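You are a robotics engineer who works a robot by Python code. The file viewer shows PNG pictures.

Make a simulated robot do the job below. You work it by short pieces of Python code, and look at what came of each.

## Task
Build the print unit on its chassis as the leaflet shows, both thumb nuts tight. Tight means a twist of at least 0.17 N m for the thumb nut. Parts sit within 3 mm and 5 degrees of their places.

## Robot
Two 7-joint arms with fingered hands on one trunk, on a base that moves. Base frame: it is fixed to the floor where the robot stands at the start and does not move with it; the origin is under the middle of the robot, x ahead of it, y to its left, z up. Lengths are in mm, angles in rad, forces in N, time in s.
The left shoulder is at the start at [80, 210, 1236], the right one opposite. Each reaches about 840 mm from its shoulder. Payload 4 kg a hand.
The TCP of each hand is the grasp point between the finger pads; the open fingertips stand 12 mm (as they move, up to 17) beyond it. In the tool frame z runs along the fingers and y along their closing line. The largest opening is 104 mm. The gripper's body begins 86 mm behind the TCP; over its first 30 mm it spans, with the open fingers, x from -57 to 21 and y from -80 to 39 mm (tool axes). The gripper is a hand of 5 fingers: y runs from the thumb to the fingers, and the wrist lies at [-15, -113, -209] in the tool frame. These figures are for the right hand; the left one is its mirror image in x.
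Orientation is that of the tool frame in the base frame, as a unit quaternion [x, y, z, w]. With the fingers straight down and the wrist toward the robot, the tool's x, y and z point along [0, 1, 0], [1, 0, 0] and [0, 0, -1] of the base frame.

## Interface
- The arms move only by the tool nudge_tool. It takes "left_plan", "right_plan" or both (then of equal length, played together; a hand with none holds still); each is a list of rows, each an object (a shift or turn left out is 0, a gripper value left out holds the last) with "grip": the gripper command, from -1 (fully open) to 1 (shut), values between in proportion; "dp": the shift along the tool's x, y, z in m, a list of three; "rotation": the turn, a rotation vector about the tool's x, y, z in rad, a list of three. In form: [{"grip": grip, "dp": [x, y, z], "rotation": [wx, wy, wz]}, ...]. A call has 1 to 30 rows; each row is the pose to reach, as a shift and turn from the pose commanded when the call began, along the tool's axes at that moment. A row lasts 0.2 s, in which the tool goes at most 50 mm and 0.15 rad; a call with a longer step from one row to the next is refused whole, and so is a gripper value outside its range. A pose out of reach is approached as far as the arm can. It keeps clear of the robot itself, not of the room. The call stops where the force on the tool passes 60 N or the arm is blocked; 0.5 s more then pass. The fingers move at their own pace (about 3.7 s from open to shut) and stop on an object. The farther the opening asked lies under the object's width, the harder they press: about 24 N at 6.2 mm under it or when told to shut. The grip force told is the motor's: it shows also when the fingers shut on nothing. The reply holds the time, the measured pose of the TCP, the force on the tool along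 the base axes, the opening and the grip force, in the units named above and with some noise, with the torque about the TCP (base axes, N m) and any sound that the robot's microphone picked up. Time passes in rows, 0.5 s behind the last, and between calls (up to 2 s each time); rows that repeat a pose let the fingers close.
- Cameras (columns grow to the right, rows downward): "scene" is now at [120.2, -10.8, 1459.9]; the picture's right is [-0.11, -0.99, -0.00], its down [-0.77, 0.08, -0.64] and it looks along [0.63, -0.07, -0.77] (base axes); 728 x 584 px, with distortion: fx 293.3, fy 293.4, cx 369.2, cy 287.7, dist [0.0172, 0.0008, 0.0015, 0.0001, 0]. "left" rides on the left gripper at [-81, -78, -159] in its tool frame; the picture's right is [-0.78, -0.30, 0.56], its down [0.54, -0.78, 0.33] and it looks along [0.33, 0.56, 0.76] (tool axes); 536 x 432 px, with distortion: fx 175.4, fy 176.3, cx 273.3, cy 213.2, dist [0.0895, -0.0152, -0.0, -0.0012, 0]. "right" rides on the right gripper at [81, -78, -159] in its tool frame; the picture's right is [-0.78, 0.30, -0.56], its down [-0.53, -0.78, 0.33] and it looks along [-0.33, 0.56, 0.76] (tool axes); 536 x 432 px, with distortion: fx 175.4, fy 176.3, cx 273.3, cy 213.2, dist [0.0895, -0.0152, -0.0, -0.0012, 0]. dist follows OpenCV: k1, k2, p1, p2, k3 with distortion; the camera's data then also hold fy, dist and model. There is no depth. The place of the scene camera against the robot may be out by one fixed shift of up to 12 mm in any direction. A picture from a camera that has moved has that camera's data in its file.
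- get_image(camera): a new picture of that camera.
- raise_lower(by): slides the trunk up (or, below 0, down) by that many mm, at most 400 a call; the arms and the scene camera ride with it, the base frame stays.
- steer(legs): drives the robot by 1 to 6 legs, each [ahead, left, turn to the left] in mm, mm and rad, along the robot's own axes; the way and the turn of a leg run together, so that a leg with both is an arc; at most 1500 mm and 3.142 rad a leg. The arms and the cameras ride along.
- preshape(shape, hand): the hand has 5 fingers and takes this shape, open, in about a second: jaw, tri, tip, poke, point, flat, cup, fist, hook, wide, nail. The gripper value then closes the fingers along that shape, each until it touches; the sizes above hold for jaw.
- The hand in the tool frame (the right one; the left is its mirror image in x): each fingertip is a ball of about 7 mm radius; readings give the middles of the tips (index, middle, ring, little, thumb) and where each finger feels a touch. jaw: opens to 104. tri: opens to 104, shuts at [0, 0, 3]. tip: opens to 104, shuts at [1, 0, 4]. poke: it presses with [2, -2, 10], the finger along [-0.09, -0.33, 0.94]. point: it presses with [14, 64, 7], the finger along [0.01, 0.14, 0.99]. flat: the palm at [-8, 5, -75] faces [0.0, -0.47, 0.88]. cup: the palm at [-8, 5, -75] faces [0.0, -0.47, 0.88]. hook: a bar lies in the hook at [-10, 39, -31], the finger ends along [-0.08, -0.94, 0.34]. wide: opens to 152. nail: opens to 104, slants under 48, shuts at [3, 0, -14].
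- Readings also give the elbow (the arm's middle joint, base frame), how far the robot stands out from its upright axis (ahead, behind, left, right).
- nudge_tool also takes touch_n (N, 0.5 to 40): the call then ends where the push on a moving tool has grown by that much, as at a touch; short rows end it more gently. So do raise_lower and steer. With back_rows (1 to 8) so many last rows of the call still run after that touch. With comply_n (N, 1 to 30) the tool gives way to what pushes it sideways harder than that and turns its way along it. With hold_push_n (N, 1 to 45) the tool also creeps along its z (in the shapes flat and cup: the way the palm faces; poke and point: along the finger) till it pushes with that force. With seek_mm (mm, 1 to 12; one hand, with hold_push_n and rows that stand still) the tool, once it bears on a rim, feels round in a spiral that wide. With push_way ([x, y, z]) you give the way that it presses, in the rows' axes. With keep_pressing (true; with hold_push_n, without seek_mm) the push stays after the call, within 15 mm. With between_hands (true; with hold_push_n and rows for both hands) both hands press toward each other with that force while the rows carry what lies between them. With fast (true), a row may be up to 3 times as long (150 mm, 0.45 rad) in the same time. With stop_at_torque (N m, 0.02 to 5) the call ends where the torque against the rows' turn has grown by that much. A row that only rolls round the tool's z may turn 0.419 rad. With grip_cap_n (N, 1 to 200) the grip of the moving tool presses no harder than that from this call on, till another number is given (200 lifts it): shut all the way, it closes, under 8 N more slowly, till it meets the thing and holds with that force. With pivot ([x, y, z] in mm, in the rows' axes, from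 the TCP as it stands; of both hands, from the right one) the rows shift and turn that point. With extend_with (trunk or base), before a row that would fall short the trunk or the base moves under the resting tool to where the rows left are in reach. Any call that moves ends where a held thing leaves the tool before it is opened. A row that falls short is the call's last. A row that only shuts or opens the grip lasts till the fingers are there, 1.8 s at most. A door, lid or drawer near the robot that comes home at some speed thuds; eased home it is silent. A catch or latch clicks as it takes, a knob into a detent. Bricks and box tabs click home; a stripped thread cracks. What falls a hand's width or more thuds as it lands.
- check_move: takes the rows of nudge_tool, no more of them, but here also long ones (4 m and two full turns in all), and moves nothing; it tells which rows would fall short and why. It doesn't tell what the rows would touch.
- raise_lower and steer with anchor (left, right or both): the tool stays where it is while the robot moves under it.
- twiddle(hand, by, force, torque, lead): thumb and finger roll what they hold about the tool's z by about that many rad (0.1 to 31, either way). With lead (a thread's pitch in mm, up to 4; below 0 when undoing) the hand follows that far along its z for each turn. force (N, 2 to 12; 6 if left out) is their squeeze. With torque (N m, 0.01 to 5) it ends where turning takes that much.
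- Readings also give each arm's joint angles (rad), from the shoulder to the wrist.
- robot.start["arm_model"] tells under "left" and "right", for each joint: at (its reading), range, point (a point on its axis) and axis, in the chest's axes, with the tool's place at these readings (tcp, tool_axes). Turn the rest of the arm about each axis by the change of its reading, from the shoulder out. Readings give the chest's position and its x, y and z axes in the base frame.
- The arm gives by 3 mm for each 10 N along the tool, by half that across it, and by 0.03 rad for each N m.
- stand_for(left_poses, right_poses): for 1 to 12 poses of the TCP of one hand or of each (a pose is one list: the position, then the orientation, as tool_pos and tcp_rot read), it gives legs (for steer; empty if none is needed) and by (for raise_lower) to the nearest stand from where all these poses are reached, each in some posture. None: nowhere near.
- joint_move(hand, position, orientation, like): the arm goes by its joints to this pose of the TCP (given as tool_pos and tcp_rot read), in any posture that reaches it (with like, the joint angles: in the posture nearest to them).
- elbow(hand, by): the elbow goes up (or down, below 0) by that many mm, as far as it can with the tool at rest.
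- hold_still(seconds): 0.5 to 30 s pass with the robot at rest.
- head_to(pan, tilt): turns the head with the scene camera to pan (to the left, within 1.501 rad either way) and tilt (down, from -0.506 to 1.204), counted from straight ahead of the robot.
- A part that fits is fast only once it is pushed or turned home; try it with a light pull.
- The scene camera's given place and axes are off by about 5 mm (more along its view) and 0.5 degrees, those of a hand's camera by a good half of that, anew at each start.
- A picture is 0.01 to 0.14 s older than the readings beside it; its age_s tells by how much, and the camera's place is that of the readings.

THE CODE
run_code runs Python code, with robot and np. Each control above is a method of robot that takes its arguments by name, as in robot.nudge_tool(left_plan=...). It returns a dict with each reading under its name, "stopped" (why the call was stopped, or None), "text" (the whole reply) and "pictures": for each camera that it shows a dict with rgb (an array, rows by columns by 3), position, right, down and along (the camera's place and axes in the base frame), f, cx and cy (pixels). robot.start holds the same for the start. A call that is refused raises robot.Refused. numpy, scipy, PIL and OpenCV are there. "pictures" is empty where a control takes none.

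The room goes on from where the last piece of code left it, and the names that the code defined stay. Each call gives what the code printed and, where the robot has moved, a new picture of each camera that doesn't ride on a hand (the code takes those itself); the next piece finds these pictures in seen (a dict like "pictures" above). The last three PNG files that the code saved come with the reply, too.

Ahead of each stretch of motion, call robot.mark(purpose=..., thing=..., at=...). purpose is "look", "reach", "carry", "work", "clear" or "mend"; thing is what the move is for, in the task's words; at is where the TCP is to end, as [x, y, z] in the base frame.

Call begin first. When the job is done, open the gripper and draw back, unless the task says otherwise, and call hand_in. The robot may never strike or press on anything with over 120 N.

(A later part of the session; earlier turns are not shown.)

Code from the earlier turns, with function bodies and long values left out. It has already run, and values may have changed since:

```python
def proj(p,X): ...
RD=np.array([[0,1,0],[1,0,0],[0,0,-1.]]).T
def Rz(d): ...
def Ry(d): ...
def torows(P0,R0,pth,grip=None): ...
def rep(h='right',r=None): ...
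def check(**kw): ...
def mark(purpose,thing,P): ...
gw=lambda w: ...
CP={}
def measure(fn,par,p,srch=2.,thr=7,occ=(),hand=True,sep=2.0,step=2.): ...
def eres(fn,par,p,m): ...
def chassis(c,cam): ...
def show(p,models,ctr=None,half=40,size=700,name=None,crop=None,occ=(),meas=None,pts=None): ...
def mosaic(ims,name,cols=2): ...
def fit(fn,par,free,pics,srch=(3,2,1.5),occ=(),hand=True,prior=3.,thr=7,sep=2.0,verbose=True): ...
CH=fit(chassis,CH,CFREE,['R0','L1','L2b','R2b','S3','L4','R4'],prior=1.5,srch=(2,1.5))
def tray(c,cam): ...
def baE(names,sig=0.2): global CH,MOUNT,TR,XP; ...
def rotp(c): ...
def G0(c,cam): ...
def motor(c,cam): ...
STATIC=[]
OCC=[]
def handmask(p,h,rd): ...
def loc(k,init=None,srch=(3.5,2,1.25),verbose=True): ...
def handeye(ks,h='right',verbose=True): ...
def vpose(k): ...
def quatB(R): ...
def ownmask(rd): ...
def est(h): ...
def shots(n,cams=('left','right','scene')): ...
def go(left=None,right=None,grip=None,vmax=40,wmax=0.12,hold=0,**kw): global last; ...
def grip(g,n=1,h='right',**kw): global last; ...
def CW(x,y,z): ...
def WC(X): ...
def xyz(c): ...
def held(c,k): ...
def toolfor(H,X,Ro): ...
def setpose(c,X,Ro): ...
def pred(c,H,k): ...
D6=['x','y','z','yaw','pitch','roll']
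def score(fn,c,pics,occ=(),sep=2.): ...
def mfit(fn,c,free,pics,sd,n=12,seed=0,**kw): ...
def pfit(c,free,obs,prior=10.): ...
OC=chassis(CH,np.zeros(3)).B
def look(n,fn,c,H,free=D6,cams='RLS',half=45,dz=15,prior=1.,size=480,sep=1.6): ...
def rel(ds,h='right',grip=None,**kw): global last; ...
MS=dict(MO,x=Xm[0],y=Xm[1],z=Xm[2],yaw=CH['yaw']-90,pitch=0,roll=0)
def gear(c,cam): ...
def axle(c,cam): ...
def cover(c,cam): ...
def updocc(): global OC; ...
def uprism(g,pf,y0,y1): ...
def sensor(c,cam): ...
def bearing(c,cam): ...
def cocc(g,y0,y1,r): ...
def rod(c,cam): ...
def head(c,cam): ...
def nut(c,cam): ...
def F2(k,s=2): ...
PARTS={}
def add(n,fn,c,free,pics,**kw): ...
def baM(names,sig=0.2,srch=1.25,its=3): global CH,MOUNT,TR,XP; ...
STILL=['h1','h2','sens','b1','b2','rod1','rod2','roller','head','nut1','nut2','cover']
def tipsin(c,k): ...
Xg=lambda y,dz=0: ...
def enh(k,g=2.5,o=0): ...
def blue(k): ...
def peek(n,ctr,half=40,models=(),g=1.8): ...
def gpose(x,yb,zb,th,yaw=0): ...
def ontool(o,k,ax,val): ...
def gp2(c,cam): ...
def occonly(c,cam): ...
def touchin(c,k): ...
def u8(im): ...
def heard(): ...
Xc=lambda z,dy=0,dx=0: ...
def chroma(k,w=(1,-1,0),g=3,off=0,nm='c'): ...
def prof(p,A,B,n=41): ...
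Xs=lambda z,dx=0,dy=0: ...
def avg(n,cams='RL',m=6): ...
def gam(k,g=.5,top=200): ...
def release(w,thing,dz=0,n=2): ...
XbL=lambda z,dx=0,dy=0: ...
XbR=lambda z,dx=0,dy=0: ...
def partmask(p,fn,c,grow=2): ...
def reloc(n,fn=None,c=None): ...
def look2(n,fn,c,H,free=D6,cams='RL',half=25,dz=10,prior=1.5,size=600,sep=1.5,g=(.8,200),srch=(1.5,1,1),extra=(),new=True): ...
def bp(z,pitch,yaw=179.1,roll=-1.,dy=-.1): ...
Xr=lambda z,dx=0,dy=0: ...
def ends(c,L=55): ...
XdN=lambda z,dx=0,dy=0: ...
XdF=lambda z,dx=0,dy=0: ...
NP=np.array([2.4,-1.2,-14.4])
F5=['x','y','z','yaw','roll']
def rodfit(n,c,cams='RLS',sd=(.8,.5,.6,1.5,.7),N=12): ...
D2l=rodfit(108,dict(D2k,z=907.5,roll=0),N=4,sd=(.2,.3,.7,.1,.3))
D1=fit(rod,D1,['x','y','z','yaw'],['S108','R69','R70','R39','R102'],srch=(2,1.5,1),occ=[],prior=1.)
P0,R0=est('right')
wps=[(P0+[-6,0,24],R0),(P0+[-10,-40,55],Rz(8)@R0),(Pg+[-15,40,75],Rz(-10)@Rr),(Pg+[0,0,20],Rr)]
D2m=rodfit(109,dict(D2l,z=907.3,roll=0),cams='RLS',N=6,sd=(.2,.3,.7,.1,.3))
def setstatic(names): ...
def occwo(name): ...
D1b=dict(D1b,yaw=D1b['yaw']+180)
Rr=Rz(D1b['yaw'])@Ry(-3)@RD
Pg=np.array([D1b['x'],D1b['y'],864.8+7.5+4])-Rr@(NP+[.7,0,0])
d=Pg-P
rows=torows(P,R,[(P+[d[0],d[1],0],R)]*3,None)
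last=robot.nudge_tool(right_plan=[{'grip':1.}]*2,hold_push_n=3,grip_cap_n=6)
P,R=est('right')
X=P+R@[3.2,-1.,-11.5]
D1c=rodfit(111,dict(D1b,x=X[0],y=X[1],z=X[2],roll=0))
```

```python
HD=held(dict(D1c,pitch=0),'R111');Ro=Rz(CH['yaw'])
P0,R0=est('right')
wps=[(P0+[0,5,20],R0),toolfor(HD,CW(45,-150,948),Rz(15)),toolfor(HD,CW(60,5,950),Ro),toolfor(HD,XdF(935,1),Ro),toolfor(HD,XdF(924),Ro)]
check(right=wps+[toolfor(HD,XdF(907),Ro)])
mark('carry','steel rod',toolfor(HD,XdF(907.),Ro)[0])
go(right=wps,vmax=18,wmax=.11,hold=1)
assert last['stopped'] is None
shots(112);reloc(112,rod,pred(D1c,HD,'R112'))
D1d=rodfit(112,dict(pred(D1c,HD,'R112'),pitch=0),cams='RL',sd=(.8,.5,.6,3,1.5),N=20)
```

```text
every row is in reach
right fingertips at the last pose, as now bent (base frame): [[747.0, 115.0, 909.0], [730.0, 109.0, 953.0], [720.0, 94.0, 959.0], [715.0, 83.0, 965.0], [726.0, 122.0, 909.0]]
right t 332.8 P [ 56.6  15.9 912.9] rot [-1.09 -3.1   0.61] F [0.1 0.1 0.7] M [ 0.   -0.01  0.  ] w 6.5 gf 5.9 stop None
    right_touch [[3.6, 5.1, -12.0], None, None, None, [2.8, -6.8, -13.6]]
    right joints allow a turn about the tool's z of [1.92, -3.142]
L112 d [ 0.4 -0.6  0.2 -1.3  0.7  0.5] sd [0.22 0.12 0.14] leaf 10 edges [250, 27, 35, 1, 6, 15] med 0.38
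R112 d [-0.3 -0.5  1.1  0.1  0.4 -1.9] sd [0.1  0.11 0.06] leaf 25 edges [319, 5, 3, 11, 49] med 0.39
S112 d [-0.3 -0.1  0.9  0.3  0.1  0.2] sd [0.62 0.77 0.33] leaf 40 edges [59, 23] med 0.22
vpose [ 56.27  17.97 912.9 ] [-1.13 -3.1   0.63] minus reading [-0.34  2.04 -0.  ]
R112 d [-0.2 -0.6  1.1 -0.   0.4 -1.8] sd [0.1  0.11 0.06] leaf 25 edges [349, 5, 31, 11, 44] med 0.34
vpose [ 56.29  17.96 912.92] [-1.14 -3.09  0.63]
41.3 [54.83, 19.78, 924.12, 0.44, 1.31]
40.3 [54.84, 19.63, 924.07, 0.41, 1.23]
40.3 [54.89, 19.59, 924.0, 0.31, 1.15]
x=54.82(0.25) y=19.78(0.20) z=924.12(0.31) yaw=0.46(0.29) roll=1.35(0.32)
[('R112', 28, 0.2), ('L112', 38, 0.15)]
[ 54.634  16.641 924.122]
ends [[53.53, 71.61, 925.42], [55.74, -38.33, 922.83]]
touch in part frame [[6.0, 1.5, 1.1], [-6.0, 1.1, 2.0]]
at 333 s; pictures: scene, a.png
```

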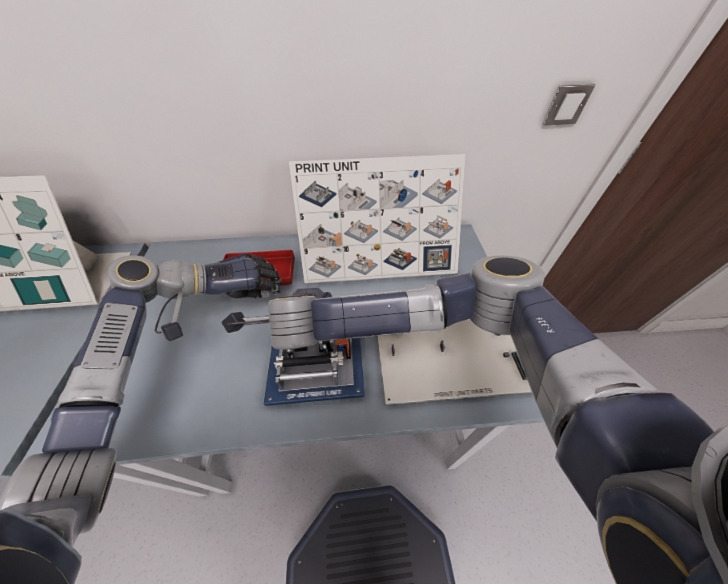

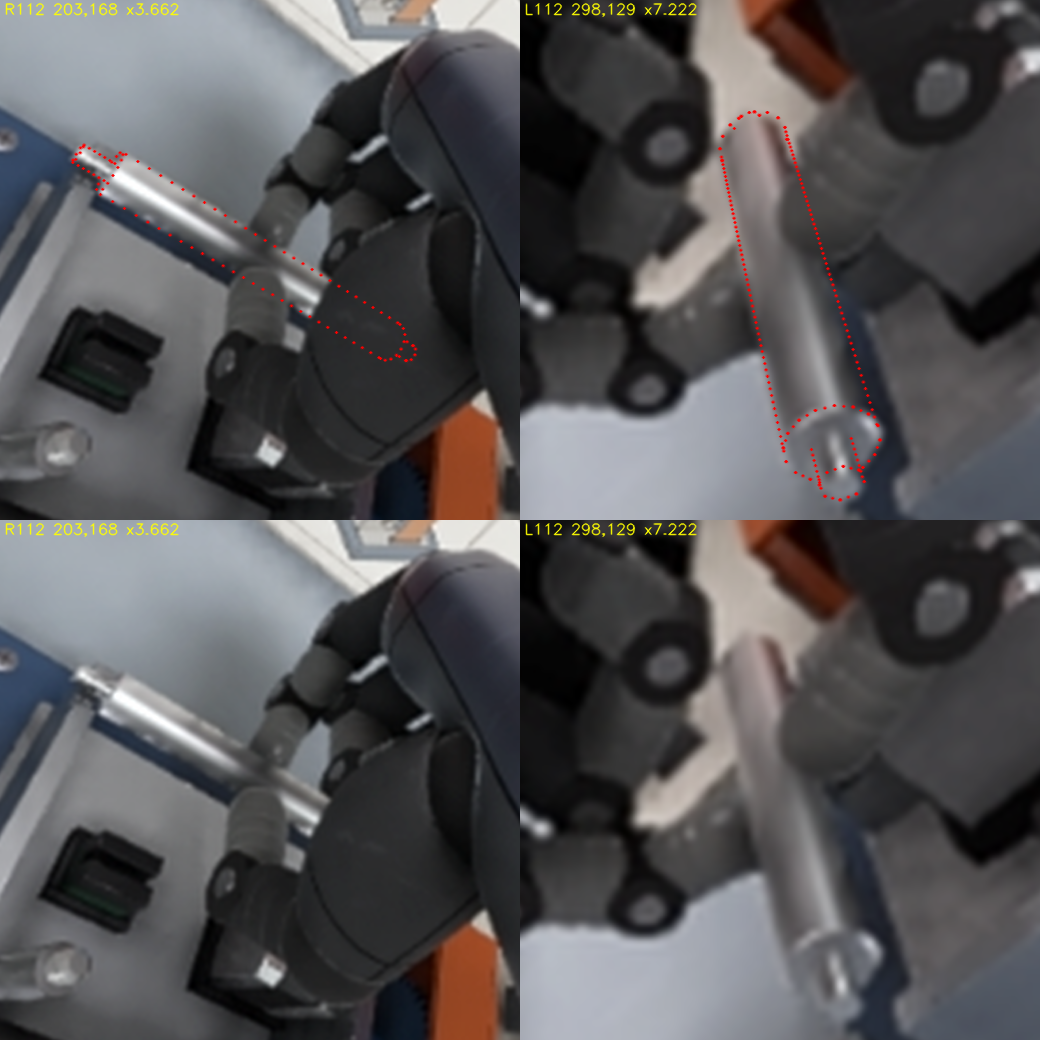

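```python
HD=held(D1d,'R112')
go(right=[toolfor(HD,XdF(921),Ro),toolfor(HD,XdF(917.2),Ro)],vmax=1.5,wmax=.025,hold=1)
shots(113);reloc(113,rod,pred(D1d,HD,'R113'));c=dict(pred(D1d,HD,'R113'),pitch=0);ends(c)
D1e=rodfit(113,c,cams='RL',sd=(.6,.5,.6,2,1),N=16)
```

```text
right t 334.5 P [ 59.4  13.3 906.9] rot [-2.63 -3.29 -1.12] F [-0.2 -0.3 -0.9] M [0.   0.02 0.  ] w 6.5 gf 5.7 stop None
    right_touch [[3.7, 4.6, -13.2], None, None, None, [3.0, -6.7, -13.8]]
    right joints allow a turn about the tool's z of [1.92, -2.967]
L113 d [ 0.4 -0.7  0.1 -1.4  0.6  0.4] sd [0.22 0.11 0.14] leaf 10 edges [252, 29, 24, 3, 17] med 0.38
R113 d [ 0.4 -0.5  0.2 -2.3  1.3 -0.1] sd [0.1  0.1  0.06] leaf 27 edges [314, 5, 2, 12, 54] med 0.43
S113 d [-0.3 -0.1  0.9  0.3  0.1  0.3] sd [0.62 0.77 0.33] leaf 40 edges [61, 23] med 0.22
vpose [ 58.32  14.78 906.87] [-2.53 -3.3  -1.04] minus reading [-1.07  1.44 -0.03]
R113 d [ 0.4 -0.5  0.2 -2.2  1.3 -0.1] sd [0.1  0.1  0.06] leaf 26 edges [344, 5, 30, 10, 54] med 0.36
vpose [ 58.33  14.79 906.87] [-2.52 -3.3  -1.04]
ends [[56.94, 68.84, 917.78], [56.5, -41.16, 918.25]]
43.4 [56.11, 17.21, 919.89, -1.71, -2.07]
42.9 [55.96, 17.23, 920.1, -1.87, -2.29]
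42.7 [55.65, 17.12, 920.52, -2.17, -2.59]
x=55.72(0.35) y=17.34(0.20) z=920.49(0.47) yaw=-1.99(0.37) roll=-2.42(0.45)
[('R113', 35, 0.24), ('L113', 42, 0.25)]
[ 55.565  14.216 920.492]
ends [[56.8, 69.15, 918.17], [54.33, -40.72, 922.81]]
touch in part frame [[6.6, 1.4, -0.2], [-4.8, 0.8, -0.2]]
at 335 s; pictures: scene, a.png
```

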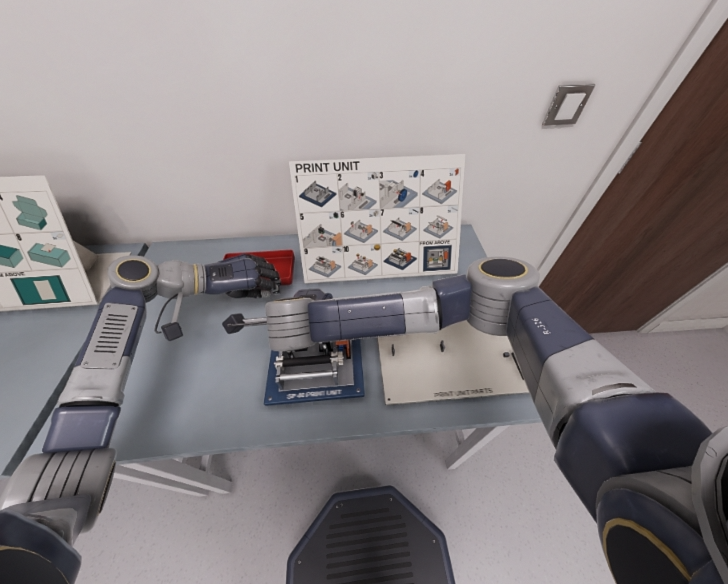

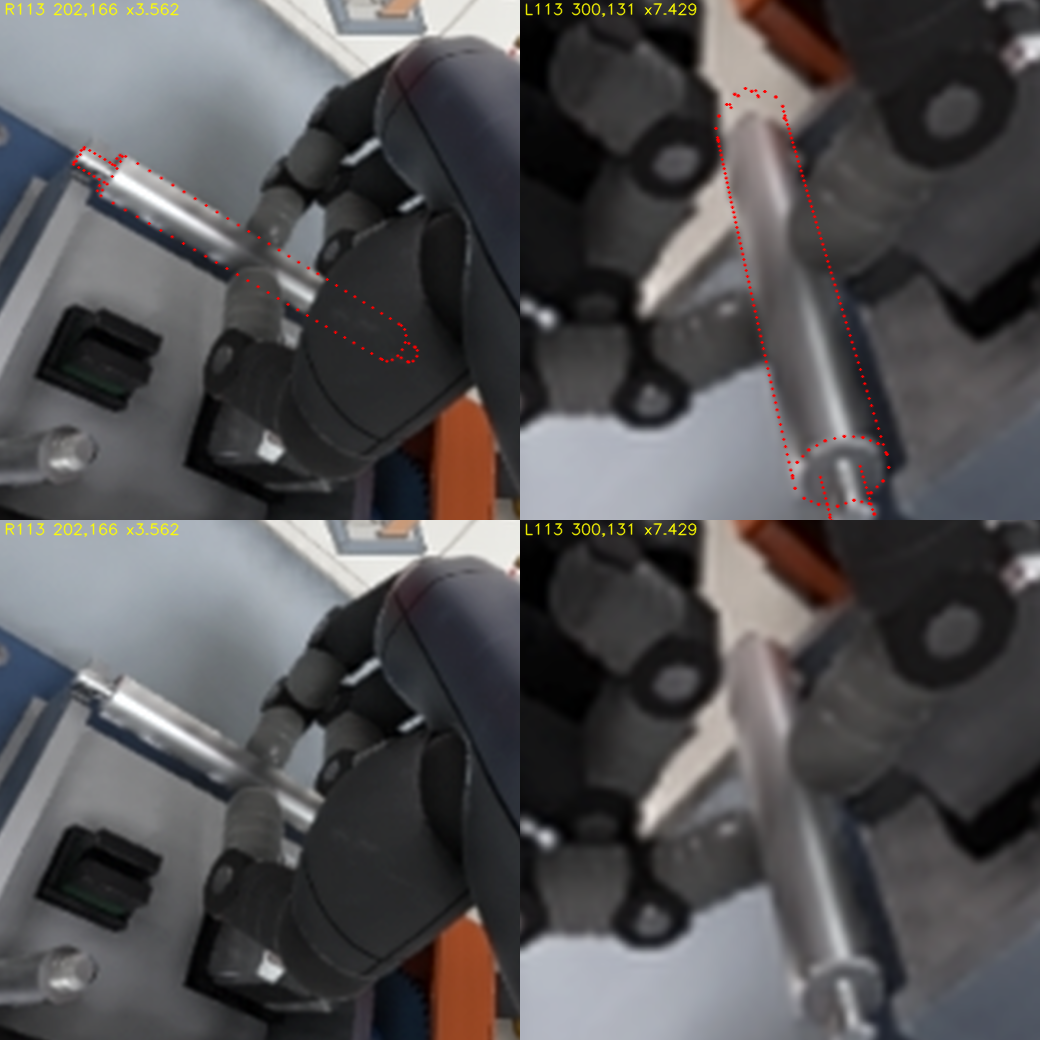

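```python
gs=[gam(x+'113',.9,230) for x in 'RL']
D1e=fit(rod,c,F5,gs,srch=(1.25,1),occ=OC,sep=1.0,prior=.6);ends(D1e)
mosaic([show(k,[(rod,D1e)],xyz(D1e),60,600,occ=OC) for k in gs],'b.png',2)
HD=held(D1e,'R113')
assert abs(D1e['yaw']-CH['yaw'])<1 and abs(D1e['roll'])<1.2
go(right=[toolfor(HD,XdF(916),Ro),toolfor(HD,XdF(907.),Ro)],vmax=1.1,wmax=.015,touch_n=3);heard()
shots(114);reloc(114,rod,pred(D1e,HD,'R114'));c=dict(pred(D1e,HD,'R114'),pitch=0);ends(c)
gs=[gam(x+'114',.9,230) for x in 'RL']
D1f=fit(rod,c,F5,gs,srch=(1.25,1),occ=OC,sep=1.0,prior=.6);ends(D1f)
mosaic([show(k,ms,xyz(D1f),62,600,occ=OC) for ms in([(rod,D1f)],[]) for k in gs],'a.png',2)
```

```text
x=57.12(0.29) y=17.11(0.17) z=918.45(0.40) yaw=-0.64(0.31) roll=-0.43(0.38)
[('R113', 31, 0.15), ('L113', 36, 0.23)]
ends [[56.9, 69.0, 918.04], [57.02, -41.0, 918.86]]
right t 337.2 P [ 58.5  13.3 897. ] rot [-2.61 -3.45 -0.52] F [ 0.9 -1.5  1.6] M [-0.04  0.03  0.  ] w 6.4 gf 6.2 stop None
    right_touch [[4.4, 4.7, -12.9], None, None, None, [2.6, -7.2, -13.7]]
    right joints allow a turn about the tool's z of [1.92, -1.222]
sound: []
L114 d [ 0.4 -0.7 -0.  -1.4  0.7  0.5] sd [0.23 0.11 0.13] leaf 11 edges [258, 28, 4, 15] med 0.44
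R114 d [-1.4 -0.7 -0.  -1.9  1.3  0.6] sd [0.09 0.09 0.06] leaf 27 edges [352, 5, 10, 52] med 0.43
S114 d [-0.3 -0.2  0.8  0.3  0.1  0.2] sd [0.63 0.77 0.33] leaf 40 edges [58, 23] med 0.25
vpose [ 57.62  14.43 896.27] [-2.53 -3.32 -0.55] minus reading [-0.92  1.08 -0.73]
R114 d [-1.4 -0.7 -0.  -1.9  1.3  0.6] sd [0.09 0.09 0.06] leaf 27 edges [367, 5, 20, 49] med 0.38
vpose [ 57.6   14.43 896.26] [-2.53 -3.32 -0.55]
ends [[56.18, 68.53, 907.91], [56.28, -41.47, 907.79]]
x=56.44(0.22) y=16.27(0.26) z=907.31(0.36) yaw=-0.79(0.25) roll=-0.07(0.29)
[('R114', 27, 0.16), ('L114', 39, 0.15)]
ends [[56.38, 68.16, 907.24], [56.2, -41.84, 907.38]]
at 337 s; pictures: scene, b.png, a.png
```

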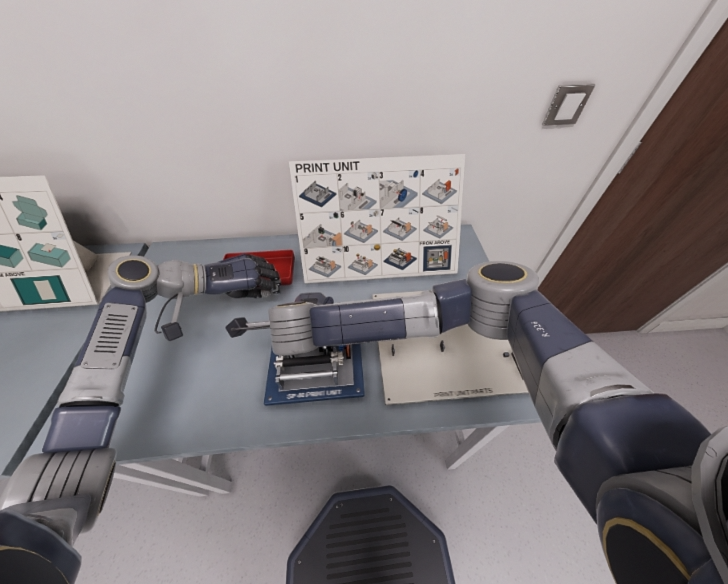

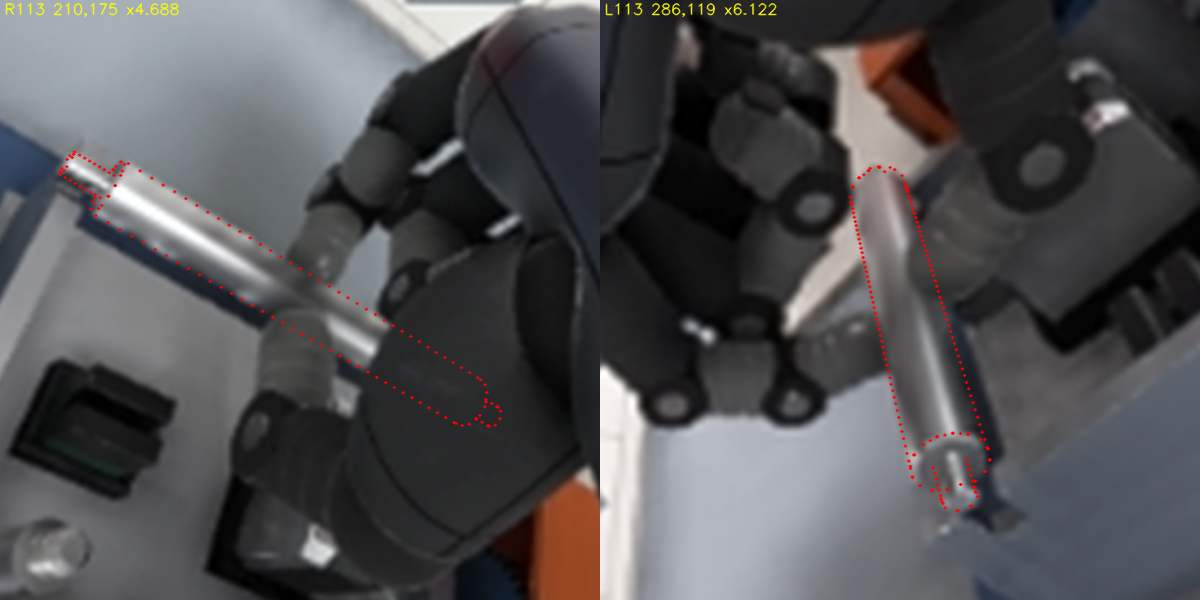

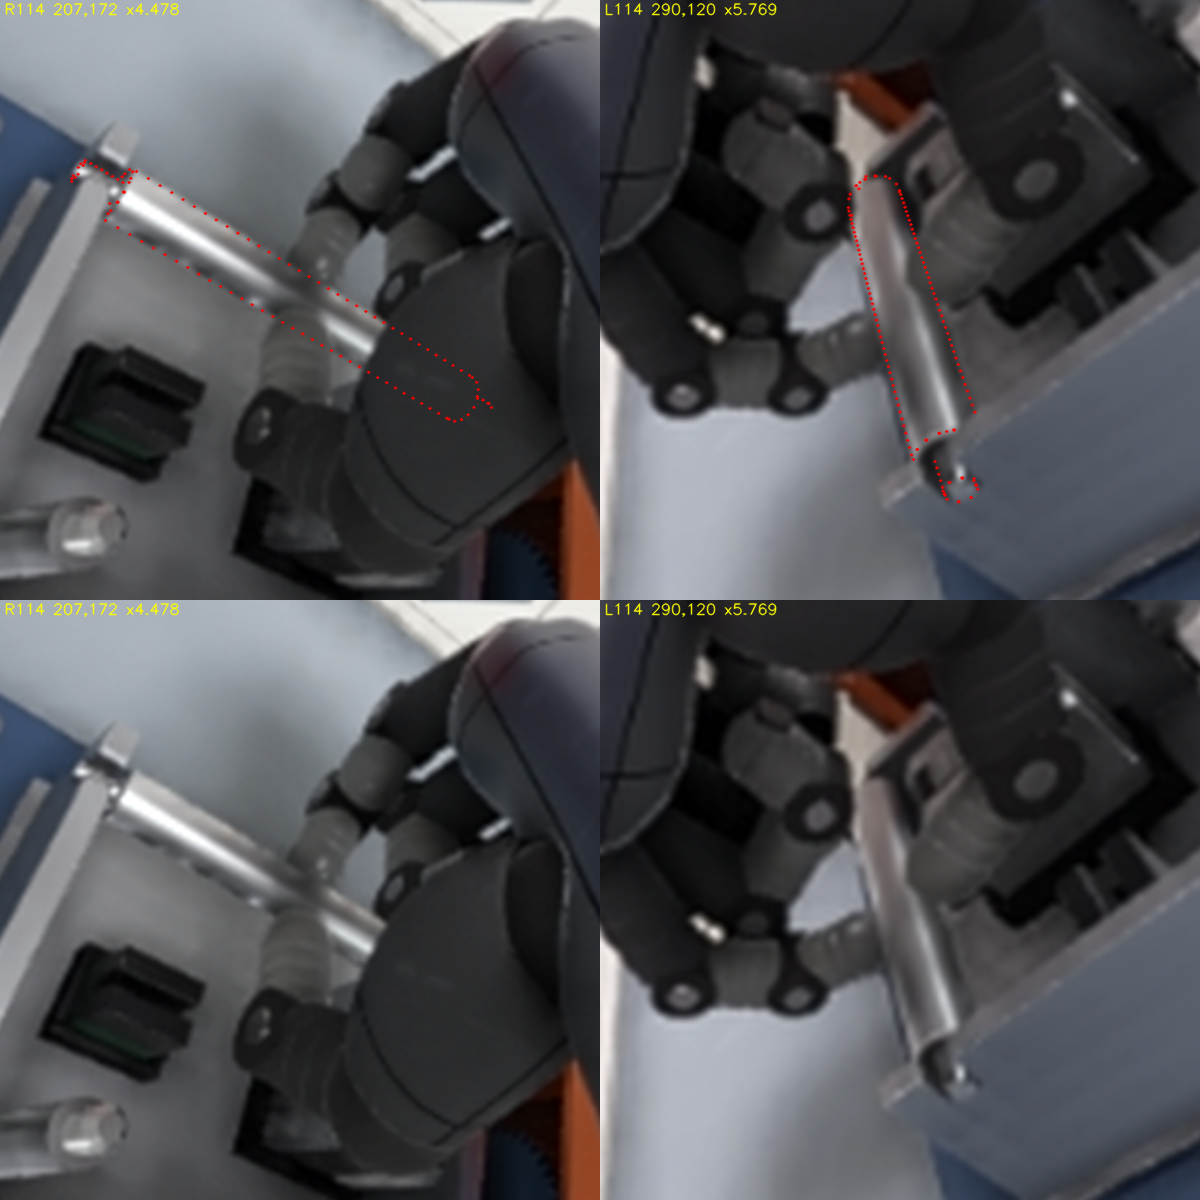

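```python
mark('work','steel rod',est('right')[0]+[0,0,-1])
rel([[0,0.04*i,-.8*i] for i in range(1,9)],touch_n=11,grip_cap_n=12,grip=1);heard()
shots(115);reloc(115,rod,D1f)
gs=[gam(x+'115',.9,230) for x in 'RL']
D1g=fit(rod,D1f,F5,gs,srch=(1.25,1),occ=OC,sep=1.0,prior=.6);ends(D1g)
HDp=PARTS['head'][1]
c=xyz(HDp)+[-12,0,0]
ds=sorted([(np.linalg.norm(p['position']-c),k) for k,p in CP.items() if k[0]=='R' and 10<proj(p,c)[0][0]<526 and 10<proj(p,c)[0][1]<422 and (p.get('mask') is None or not p['mask'][int(proj(p,c)[0][1]),int(proj(p,c)[0][0])])])
print([(k,int(d)) for d,k in ds[:30]])
ks=['R39','R20','R109','R77','S109','L109']
mosaic([show(k,[(head,HDp)],c,55,533) for k in ks],'a.png',3)
mosaic([show(k,[],c,55,533) for k in ks],'b.png',3)
```

```text
right t 339.3 P [ 58.7  14.  895.1] rot [-2.51 -3.58 -0.34] F [-0.5  1.4  9.5] M [ 0.    0.02 -0.02] w 7.1 gf 12.0 stop None
    right_touch [[3.4, 5.4, -13.7], None, None, None, [1.8, -7.4, -16.7]]
    right joints allow a turn about the tool's z of [1.92, -1.222]
sound: []
L115 d [ 0.3 -0.4  0.  -1.1  0.8  0.3] sd [0.24 0.11 0.14] leaf 11 edges [246, 27, 4, 14] med 0.44
R115 d [-0.9 -0.6  0.4 -0.1  2.5 -0.5] sd [0.09 0.09 0.06] leaf 28 edges [341, 5, 14, 51] med 0.42
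S115 d [-0.4 -0.4  0.8 -0.   0.   0.3] sd [0.63 0.79 0.33] leaf 40 edges [58, 23] med 0.26
vpose [ 57.96  14.7  893.46] [-2.53 -3.52 -0.41] minus reading [-0.78  0.75 -1.64]
R115 d [-0.9 -0.6  0.4 -0.1  2.5 -0.6] sd [0.09 0.09 0.07] leaf 27 edges [353, 5, 24, 50] med 0.39
vpose [ 57.96  14.7  893.45] [-2.53 -3.52 -0.42]
x=57.00(0.30) y=16.44(0.23) z=907.38(0.46) yaw=-0.61(0.34) roll=-0.28(0.46)
[('R115', 26, 0.14), ('L115', 30, 0.21)]
ends [[56.77, 68.33, 907.11], [56.93, -41.67, 907.65]]
[('R42', 199), ('R43', 199), ('R39', 200), ('R41', 200), ('R20', 205), ('R19', 205), ('R40', 211), ('R38', 214), ('R5', 216), ('R37', 218), ('R18', 218), ('R110', 224), ('R111', 232), ('R109', 235), ('R71', 244), ('R70', 244), ('R4', 247), ('R2b', 270), ('R2', 271), ('R102', 328), ('R103', 334), ('R97', 338), ('R98', 340), ('R99', 340), ('R100', 343), ('R96', 345), ('R101', 350), ('R1', 429), ('R0', 479)]
at 339 s; pictures: scene, a.png, b.png
```

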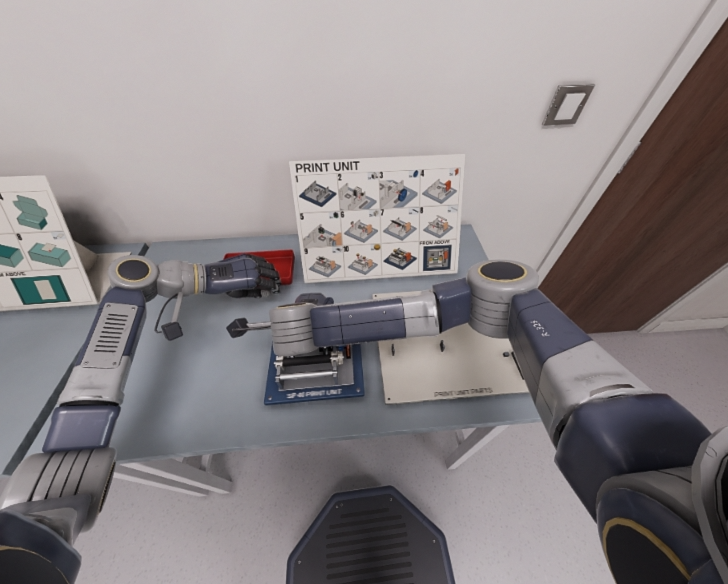

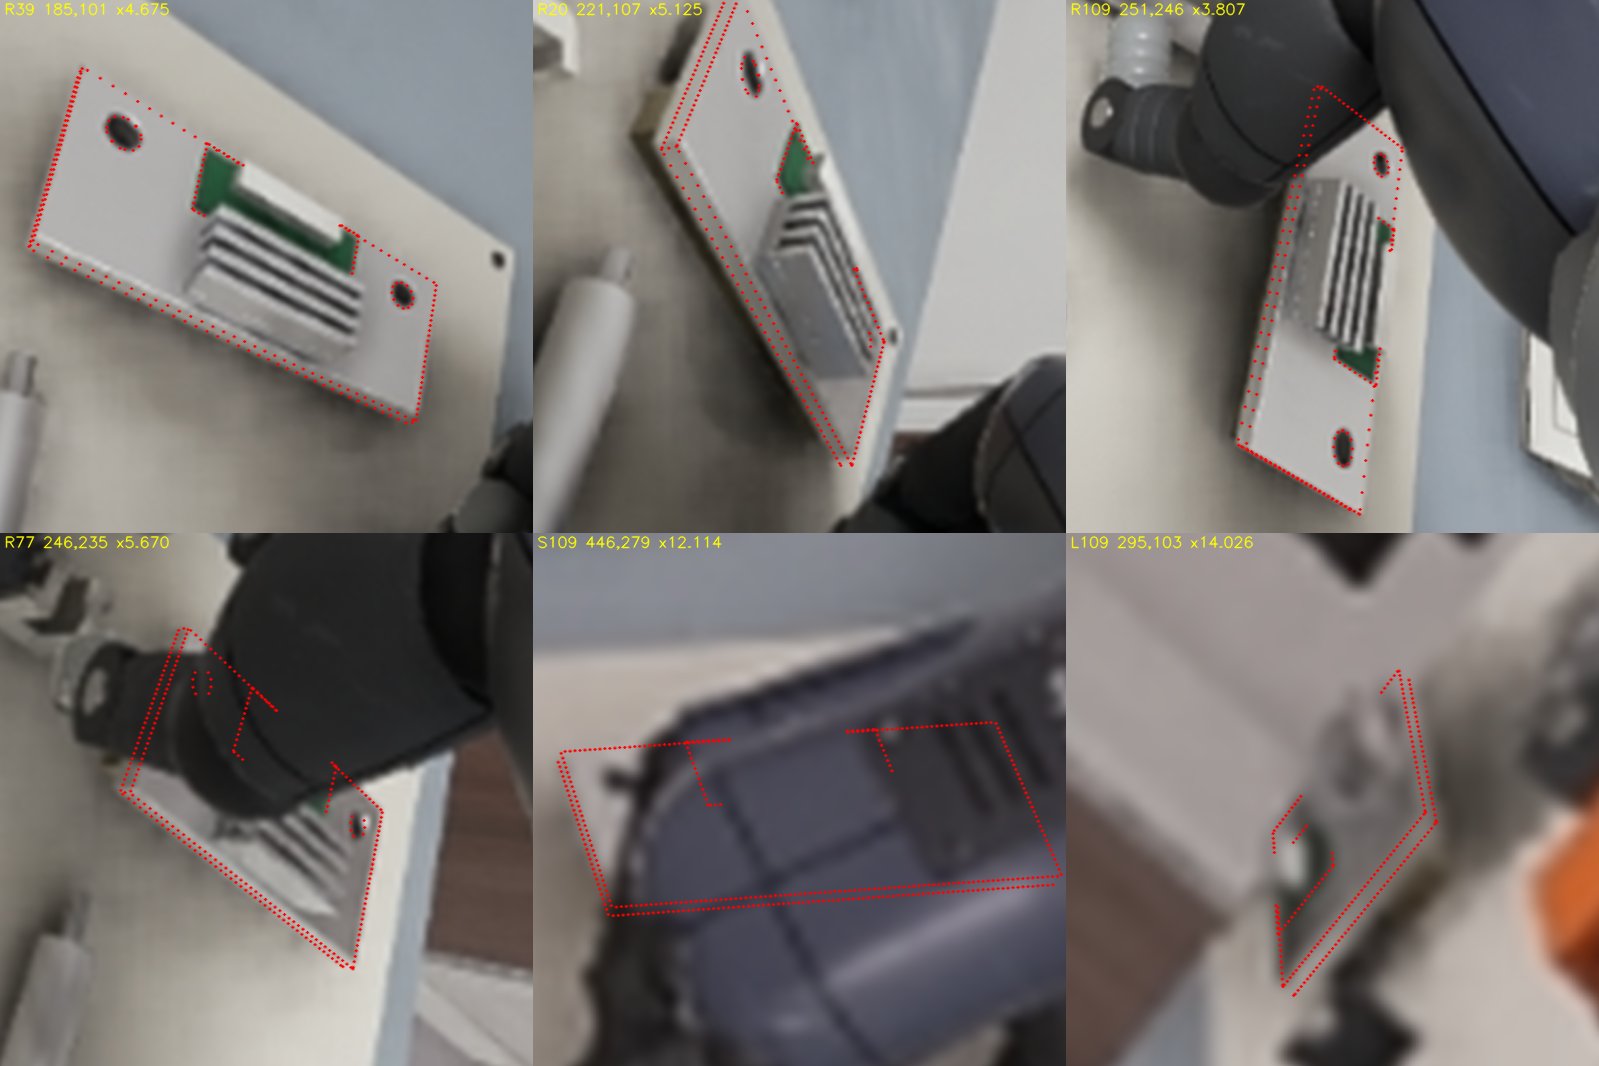

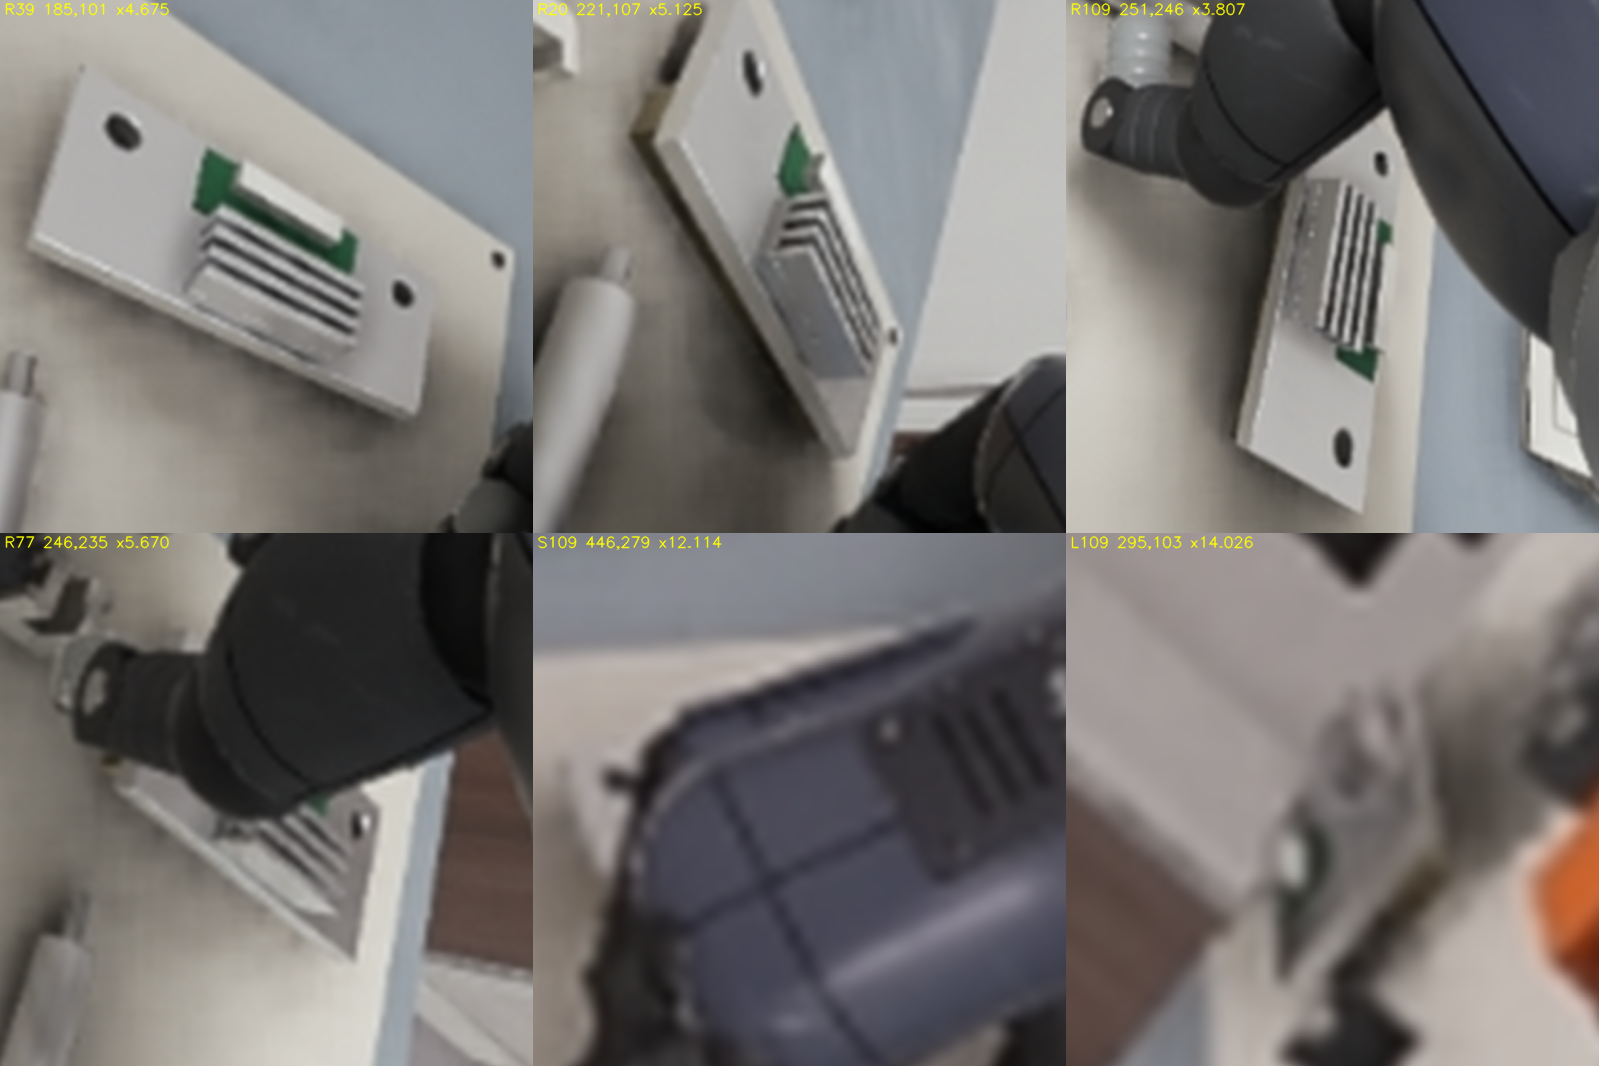

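```python
H1=fit(head,dict(HDp,t=4,fins=1,f0=-28,f1=-11,fl=33,fh=11),['x','y','z','yaw','t','f0','f1','fl','fh','x0','x1'],['R39','R20','R109','R42','R38','R5','R110'],srch=(3,2,1.25),prior=2.)
PARTS['rod1']=(rod,D1g,F5);STILL.append('rod1');STILL.remove('head');setstatic(STILL)
PIN4=np.array([0,-1.,4.9])
Rh=Rz(H1['yaw'])@Ry(-1)@RD;Pg=xyz(H1)+rotp(H1)@[(H1['x0']+H1['x1'])/2,0,-H1['t']/2]-Rh@PIN4;print(Pg)
release(20,'steel rod',dz=4.)
assert not any(last.get('right_touch') or [])
P0,R0=est('right')
mark('reach','print head',Pg)
wps=[(P0+[0,0,15],R0),(P0+[5,-5,55],R0),(np.array([80,-140,955.]),Rh),(Pg+[0,25,55],Rh),(Pg+[0,0,32],Rh)]
go(right=wps,vmax=26)
assert last['stopped'] is None
last=robot.preshape(shape='tri',hand='right');rep()
shots(116);reloc(116)
H2=fit(head,H1,['x','y','z','yaw'],['R116'],srch=(2,1.5,1),prior=1.)
mosaic([show(k,[(head,H1)],xyz(H1)+[-12,0,0],55,533) for k in('R116','R39','R20')],'a.png',3)
```

```text
x=118.45(0.10) y=-369.62(0.03) z=878.59(0.07) yaw=-0.64(0.06) t=5.25(0.09) f0=-28.12(0.14) f1=-11.81(0.15) fl=35.34(0.20) fh=12.28(0.12) x0=-30.26(0.10) x1=7.94(0.13)
[('R39', 149, 0.15), ('R20', 128, 0.26), ('R109', 146, 0.14), ('R42', 135, 0.31), ('R38', 130, 0.09), ('R5', 119, 0.17), ('R110', 144, 0.16)]
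[ 108.207 -369.507  880.888]
right t 340.4 P [ 57.3  11.8 892.4] rot [-2.61 -3.29 -0.55] F [-0.9  0.   0.2] M [-0.04 -0.03 -0.04] w 20.6 gf 0.1 stop None
    right_mean force [0.0, 0.2, 1.0]
    right joints allow a turn about the tool's z of [1.92, -1.222]
right t 345.2 P [ 107.8 -369.7  908.7] rot [-0.6  -0.67 -0.05] F [ 0.5 -0.  -0.4] M [ 0.02 -0.   -0.03] w 19.7 gf 0.1 stop None
    right joints allow a turn about the tool's z of [2.793, -2.967]
right t 346.1 P [ 107.8 -369.5  908.6] rot [-0.6  -0.67 -0.05] F [-0.1  0.4  0.2] M [-0.01 -0.   -0.01] w 92.2 gf 0.0 stop None
L116 d [ 1.   0.8 -0.5 -1.7 -0.5  1.8] sd [0.2  0.1  0.14] leaf 12 edges [284, 61, 66, 8, 11, 20, 46] med 0.41
R116 d [-0.3 -0.2  1.6  0.2  0.1 -0.5] sd [0.21 0.21 0.16] leaf 6 edges [24, 12, 32, 38] med 0.25
S116 d [-0.6  0.1  0.7  0.5  0.5  0.5] sd [0.6  0.62 0.26] leaf 40 edges [146, 68, 28, 3, 5, 23, 18, 20] med 0.25
vpose [ 108.43 -370.07  908.  ] [-0.57 -0.65 -0.05] minus reading [ 0.58 -0.54 -0.6 ]
R116 d [-0.3 -0.2  1.6  0.1  0.2 -0.3] sd [0.21 0.21 0.16] leaf 6 edges [26, 12, 31, 37] med 0.24
vpose [ 108.41 -370.09  907.99] [-0.58 -0.65 -0.05]
x=118.47(0.34) y=-369.69(0.28) z=878.34(0.71) yaw=-0.73(0.35)
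[('R116', 69, 0.22)]
at 346 s; pictures: scene, a.png
```

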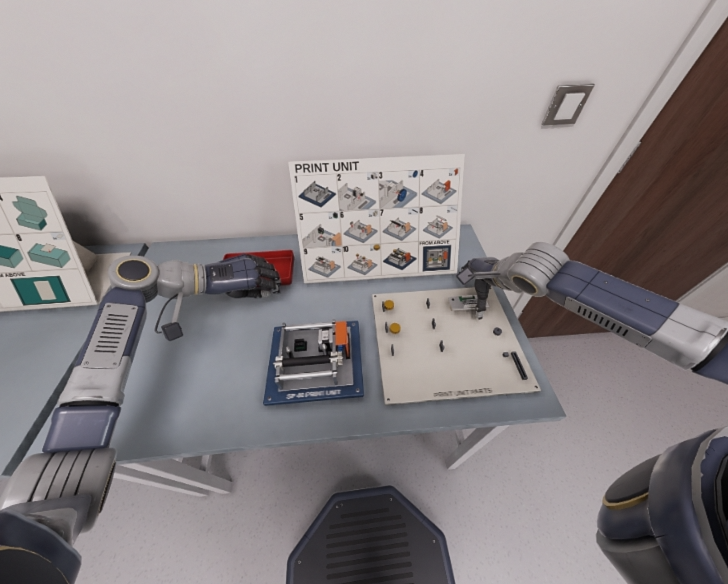

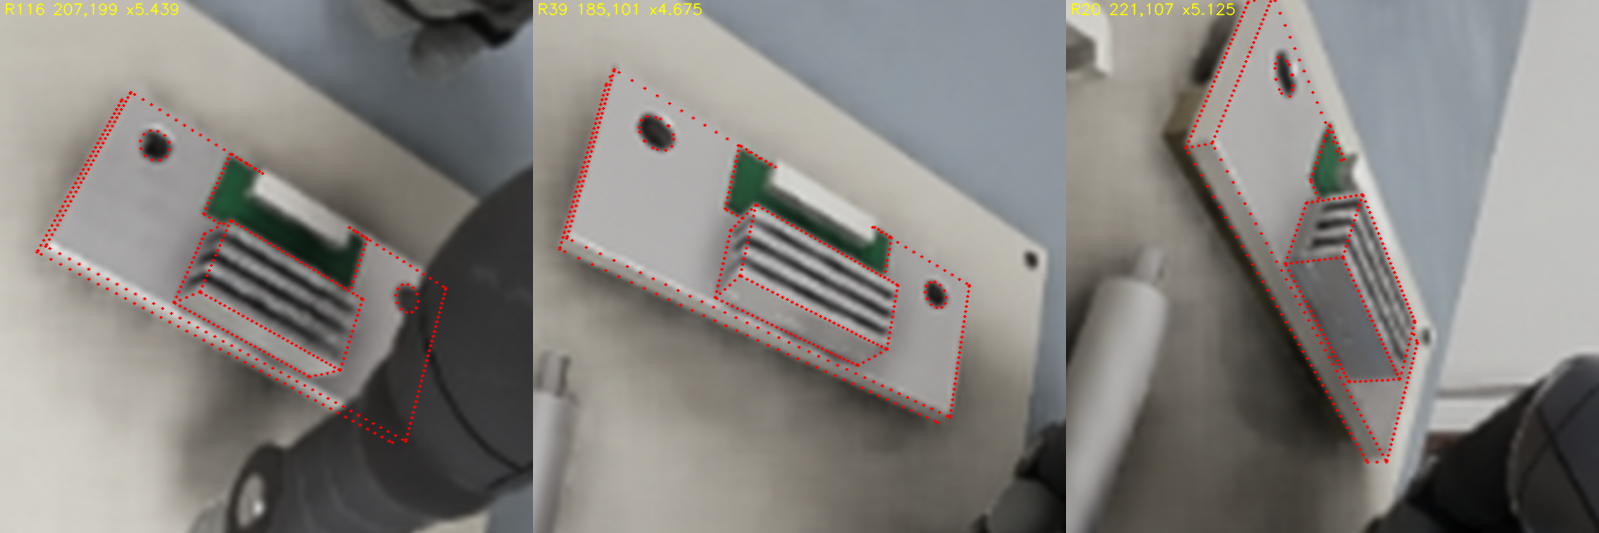

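```python
go(right=[(Pg,Rh)],vmax=4,grip=gw(50),hold=1,grip_cap_n=11)
assert last['stopped'] is None
shots(117);reloc(117);tipsin(H1,'R117')
H2=fit(head,H1,['x','y','z'],['R117'],srch=(2,1.5,1),prior=1.)
P,R=est('right');d=Pg-P;print('d',d)
assert np.abs(d).max()<3.5
if np.abs(d[[0,2]]).max()>.6: rel([d,d]);shots(118);reloc(118);tipsin(H1,'R118');print(Pg-est('right')[0])
assert abs(Pg[2]-est('right')[0][2])<1.3
grip(1,2)
H3=look2(119,head,dict(H1,roll=0,pitch=0),None,cams='RL',half=55,dz=0,prior=dict(x=1,y=1,z=.6,yaw=1,roll=.7,pitch=1),g=(1,230))
```

```text
right t 348.3 P [ 107.3 -370.9  882.7] rot [-0.6  -1.08 -0.06] F [ 0.4 -0.9  0.3] M [-0.01 -0.   -0.02] w 50.3 gf 0.0 stop None
    right joints allow a turn about the tool's z of [2.793, -0.349]
L117 d [ 1.   1.  -0.4 -1.7 -0.2  1.4] sd [0.19 0.1  0.13] leaf 12 edges [279, 54, 67, 8, 11, 20, 45] med 0.39
R117 d [ 0.9  1.   0.9 -1.   0.1 -1.5] sd [0.17 0.21 0.15] leaf 3 edges [22, 20, 39, 53] med 0.29
S117 d [-0.7  0.1  0.9  0.6  0.5  0.4] sd [0.61 0.63 0.26] leaf 40 edges [147, 64, 29, 3, 4, 22, 18, 20] med 0.26
vpose [ 107.12 -370.09  880.77] [-0.55 -1.   -0.07] minus reading [-0.17  0.82 -1.93]
R117 d [ 0.9  1.   0.9 -1.1  0.2 -1.3] sd [0.18 0.21 0.15] leaf 3 edges [22, 20, 38, 48] med 0.29
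vpose [ 107.11 -370.11  880.75] [-0.56 -1.   -0.07]
tips in part frame [[20.9, 7.8, -1.0], [-44.1, -0.7, -1.4]]
x=118.78(0.40) y=-369.74(0.28) z=877.81(0.79)
[('R117', 77, 0.22)]
d [1.094 0.602 0.134]
right t 348.9 P [ 108.7 -369.1  881.8] rot [-0.6  -1.08 -0.06] F [ 0.3 -0.2  0. ] M [ 0.    0.   -0.06] w 50.3 gf 0.0 stop None
    right joints allow a turn about the tool's z of [2.793, -0.349]
L118 d [ 1.1  0.8 -0.3 -1.5 -0.5  1.3] sd [0.2  0.1  0.14] leaf 12 edges [277, 54, 67, 8, 11, 19, 45] med 0.39
R118 d [-0.2  0.8  0.2 -1.7  1.4  0.5] sd [0.2  0.22 0.16] leaf 3 edges [22, 20, 39, 53] med 0.27
S118 d [-0.7  0.1  0.7  0.6  0.5  0.4] sd [0.61 0.63 0.26] leaf 40 edges [148, 64, 28, 3, 4, 22, 18, 20] med 0.26
vpose [ 108.54 -369.08  881.16] [-0.56 -1.06 -0.06] minus reading [-0.2   0.01 -0.64]
R118 d [-0.3  0.7  0.3 -1.9  1.6  0.5] sd [0.21 0.23 0.16] leaf 3 edges [22, 20, 39, 49] med 0.26
vpose [ 108.57 -369.08  881.16] [-0.57 -1.06 -0.08]
tips in part frame [[22.4, 8.9, -0.5], [-42.6, 0.4, -1.0]]
[-0.364 -0.43  -0.271]
right t 350.6 P [ 108.6 -369.3  881.6] rot [-0.59 -1.14  0.04] F [-0.4 -0.7  0.8] M [0.02 0.02 0.01] w 34.9 gf 11.5 stop None
    right_mean force [0.04, 0.04, -0.08]
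    right_touch [[7.5, 18.8, 4.0], [-9.8, 18.7, 4.6], None, None, [0.1, -19.9, 3.1]]
    right joints allow a turn about the tool's z of [2.793, -0.349]
[6.9, 24.0, 4.0] [-0.2, -25.9, 3.2]
L119 d [ 1.1  0.8 -0.4 -1.5 -0.3  1.3] sd [0.2  0.1  0.14] leaf 12 edges [273, 54, 68, 8, 11, 20, 45] med 0.41
R119 d [-0.2  0.5  0.4 -1.5  1.1  0.6] sd [0.19 0.21 0.15] leaf 3 edges [22, 20, 40, 56] med 0.25
S119 d [-0.6  0.   0.8  0.5  0.5  0.5] sd [0.61 0.63 0.26] leaf 40 edges [146, 64, 28, 3, 4, 23, 18, 20] med 0.27
vpose [ 108.79 -369.05  880.85] [-0.57 -1.07 -0.03] minus reading [ 0.19  0.2  -0.75]
R119 d [-0.2  0.4  0.4 -1.8  1.3  0.8] sd [0.2  0.22 0.15] leaf 3 edges [23, 20, 40, 49] med 0.24
vpose [ 108.79 -369.07  880.84] [-0.59 -1.07 -0.04]
pred {'x': 118.45, 'y': -369.62, 'z': 878.59, 'yaw': -0.64, 'pitch': 0.0, 'roll': 0.0}
x=119.23(0.36) y=-369.43(0.21) z=878.99(0.57) yaw=-0.89(0.45) pitch=-0.30(0.66) roll=-0.27(0.63)
[('R119', 73, 0.16), ('L119', 25, 0.25)]
in chassis frame [ 123.77 -371.76  878.99]
touch in part frame [[8.4, 7.8, -1.8], [8.4, -9.5, -2.5], [-30.3, 0.2, -1.5]]
at 351 s; pictures: scene, a.png
```

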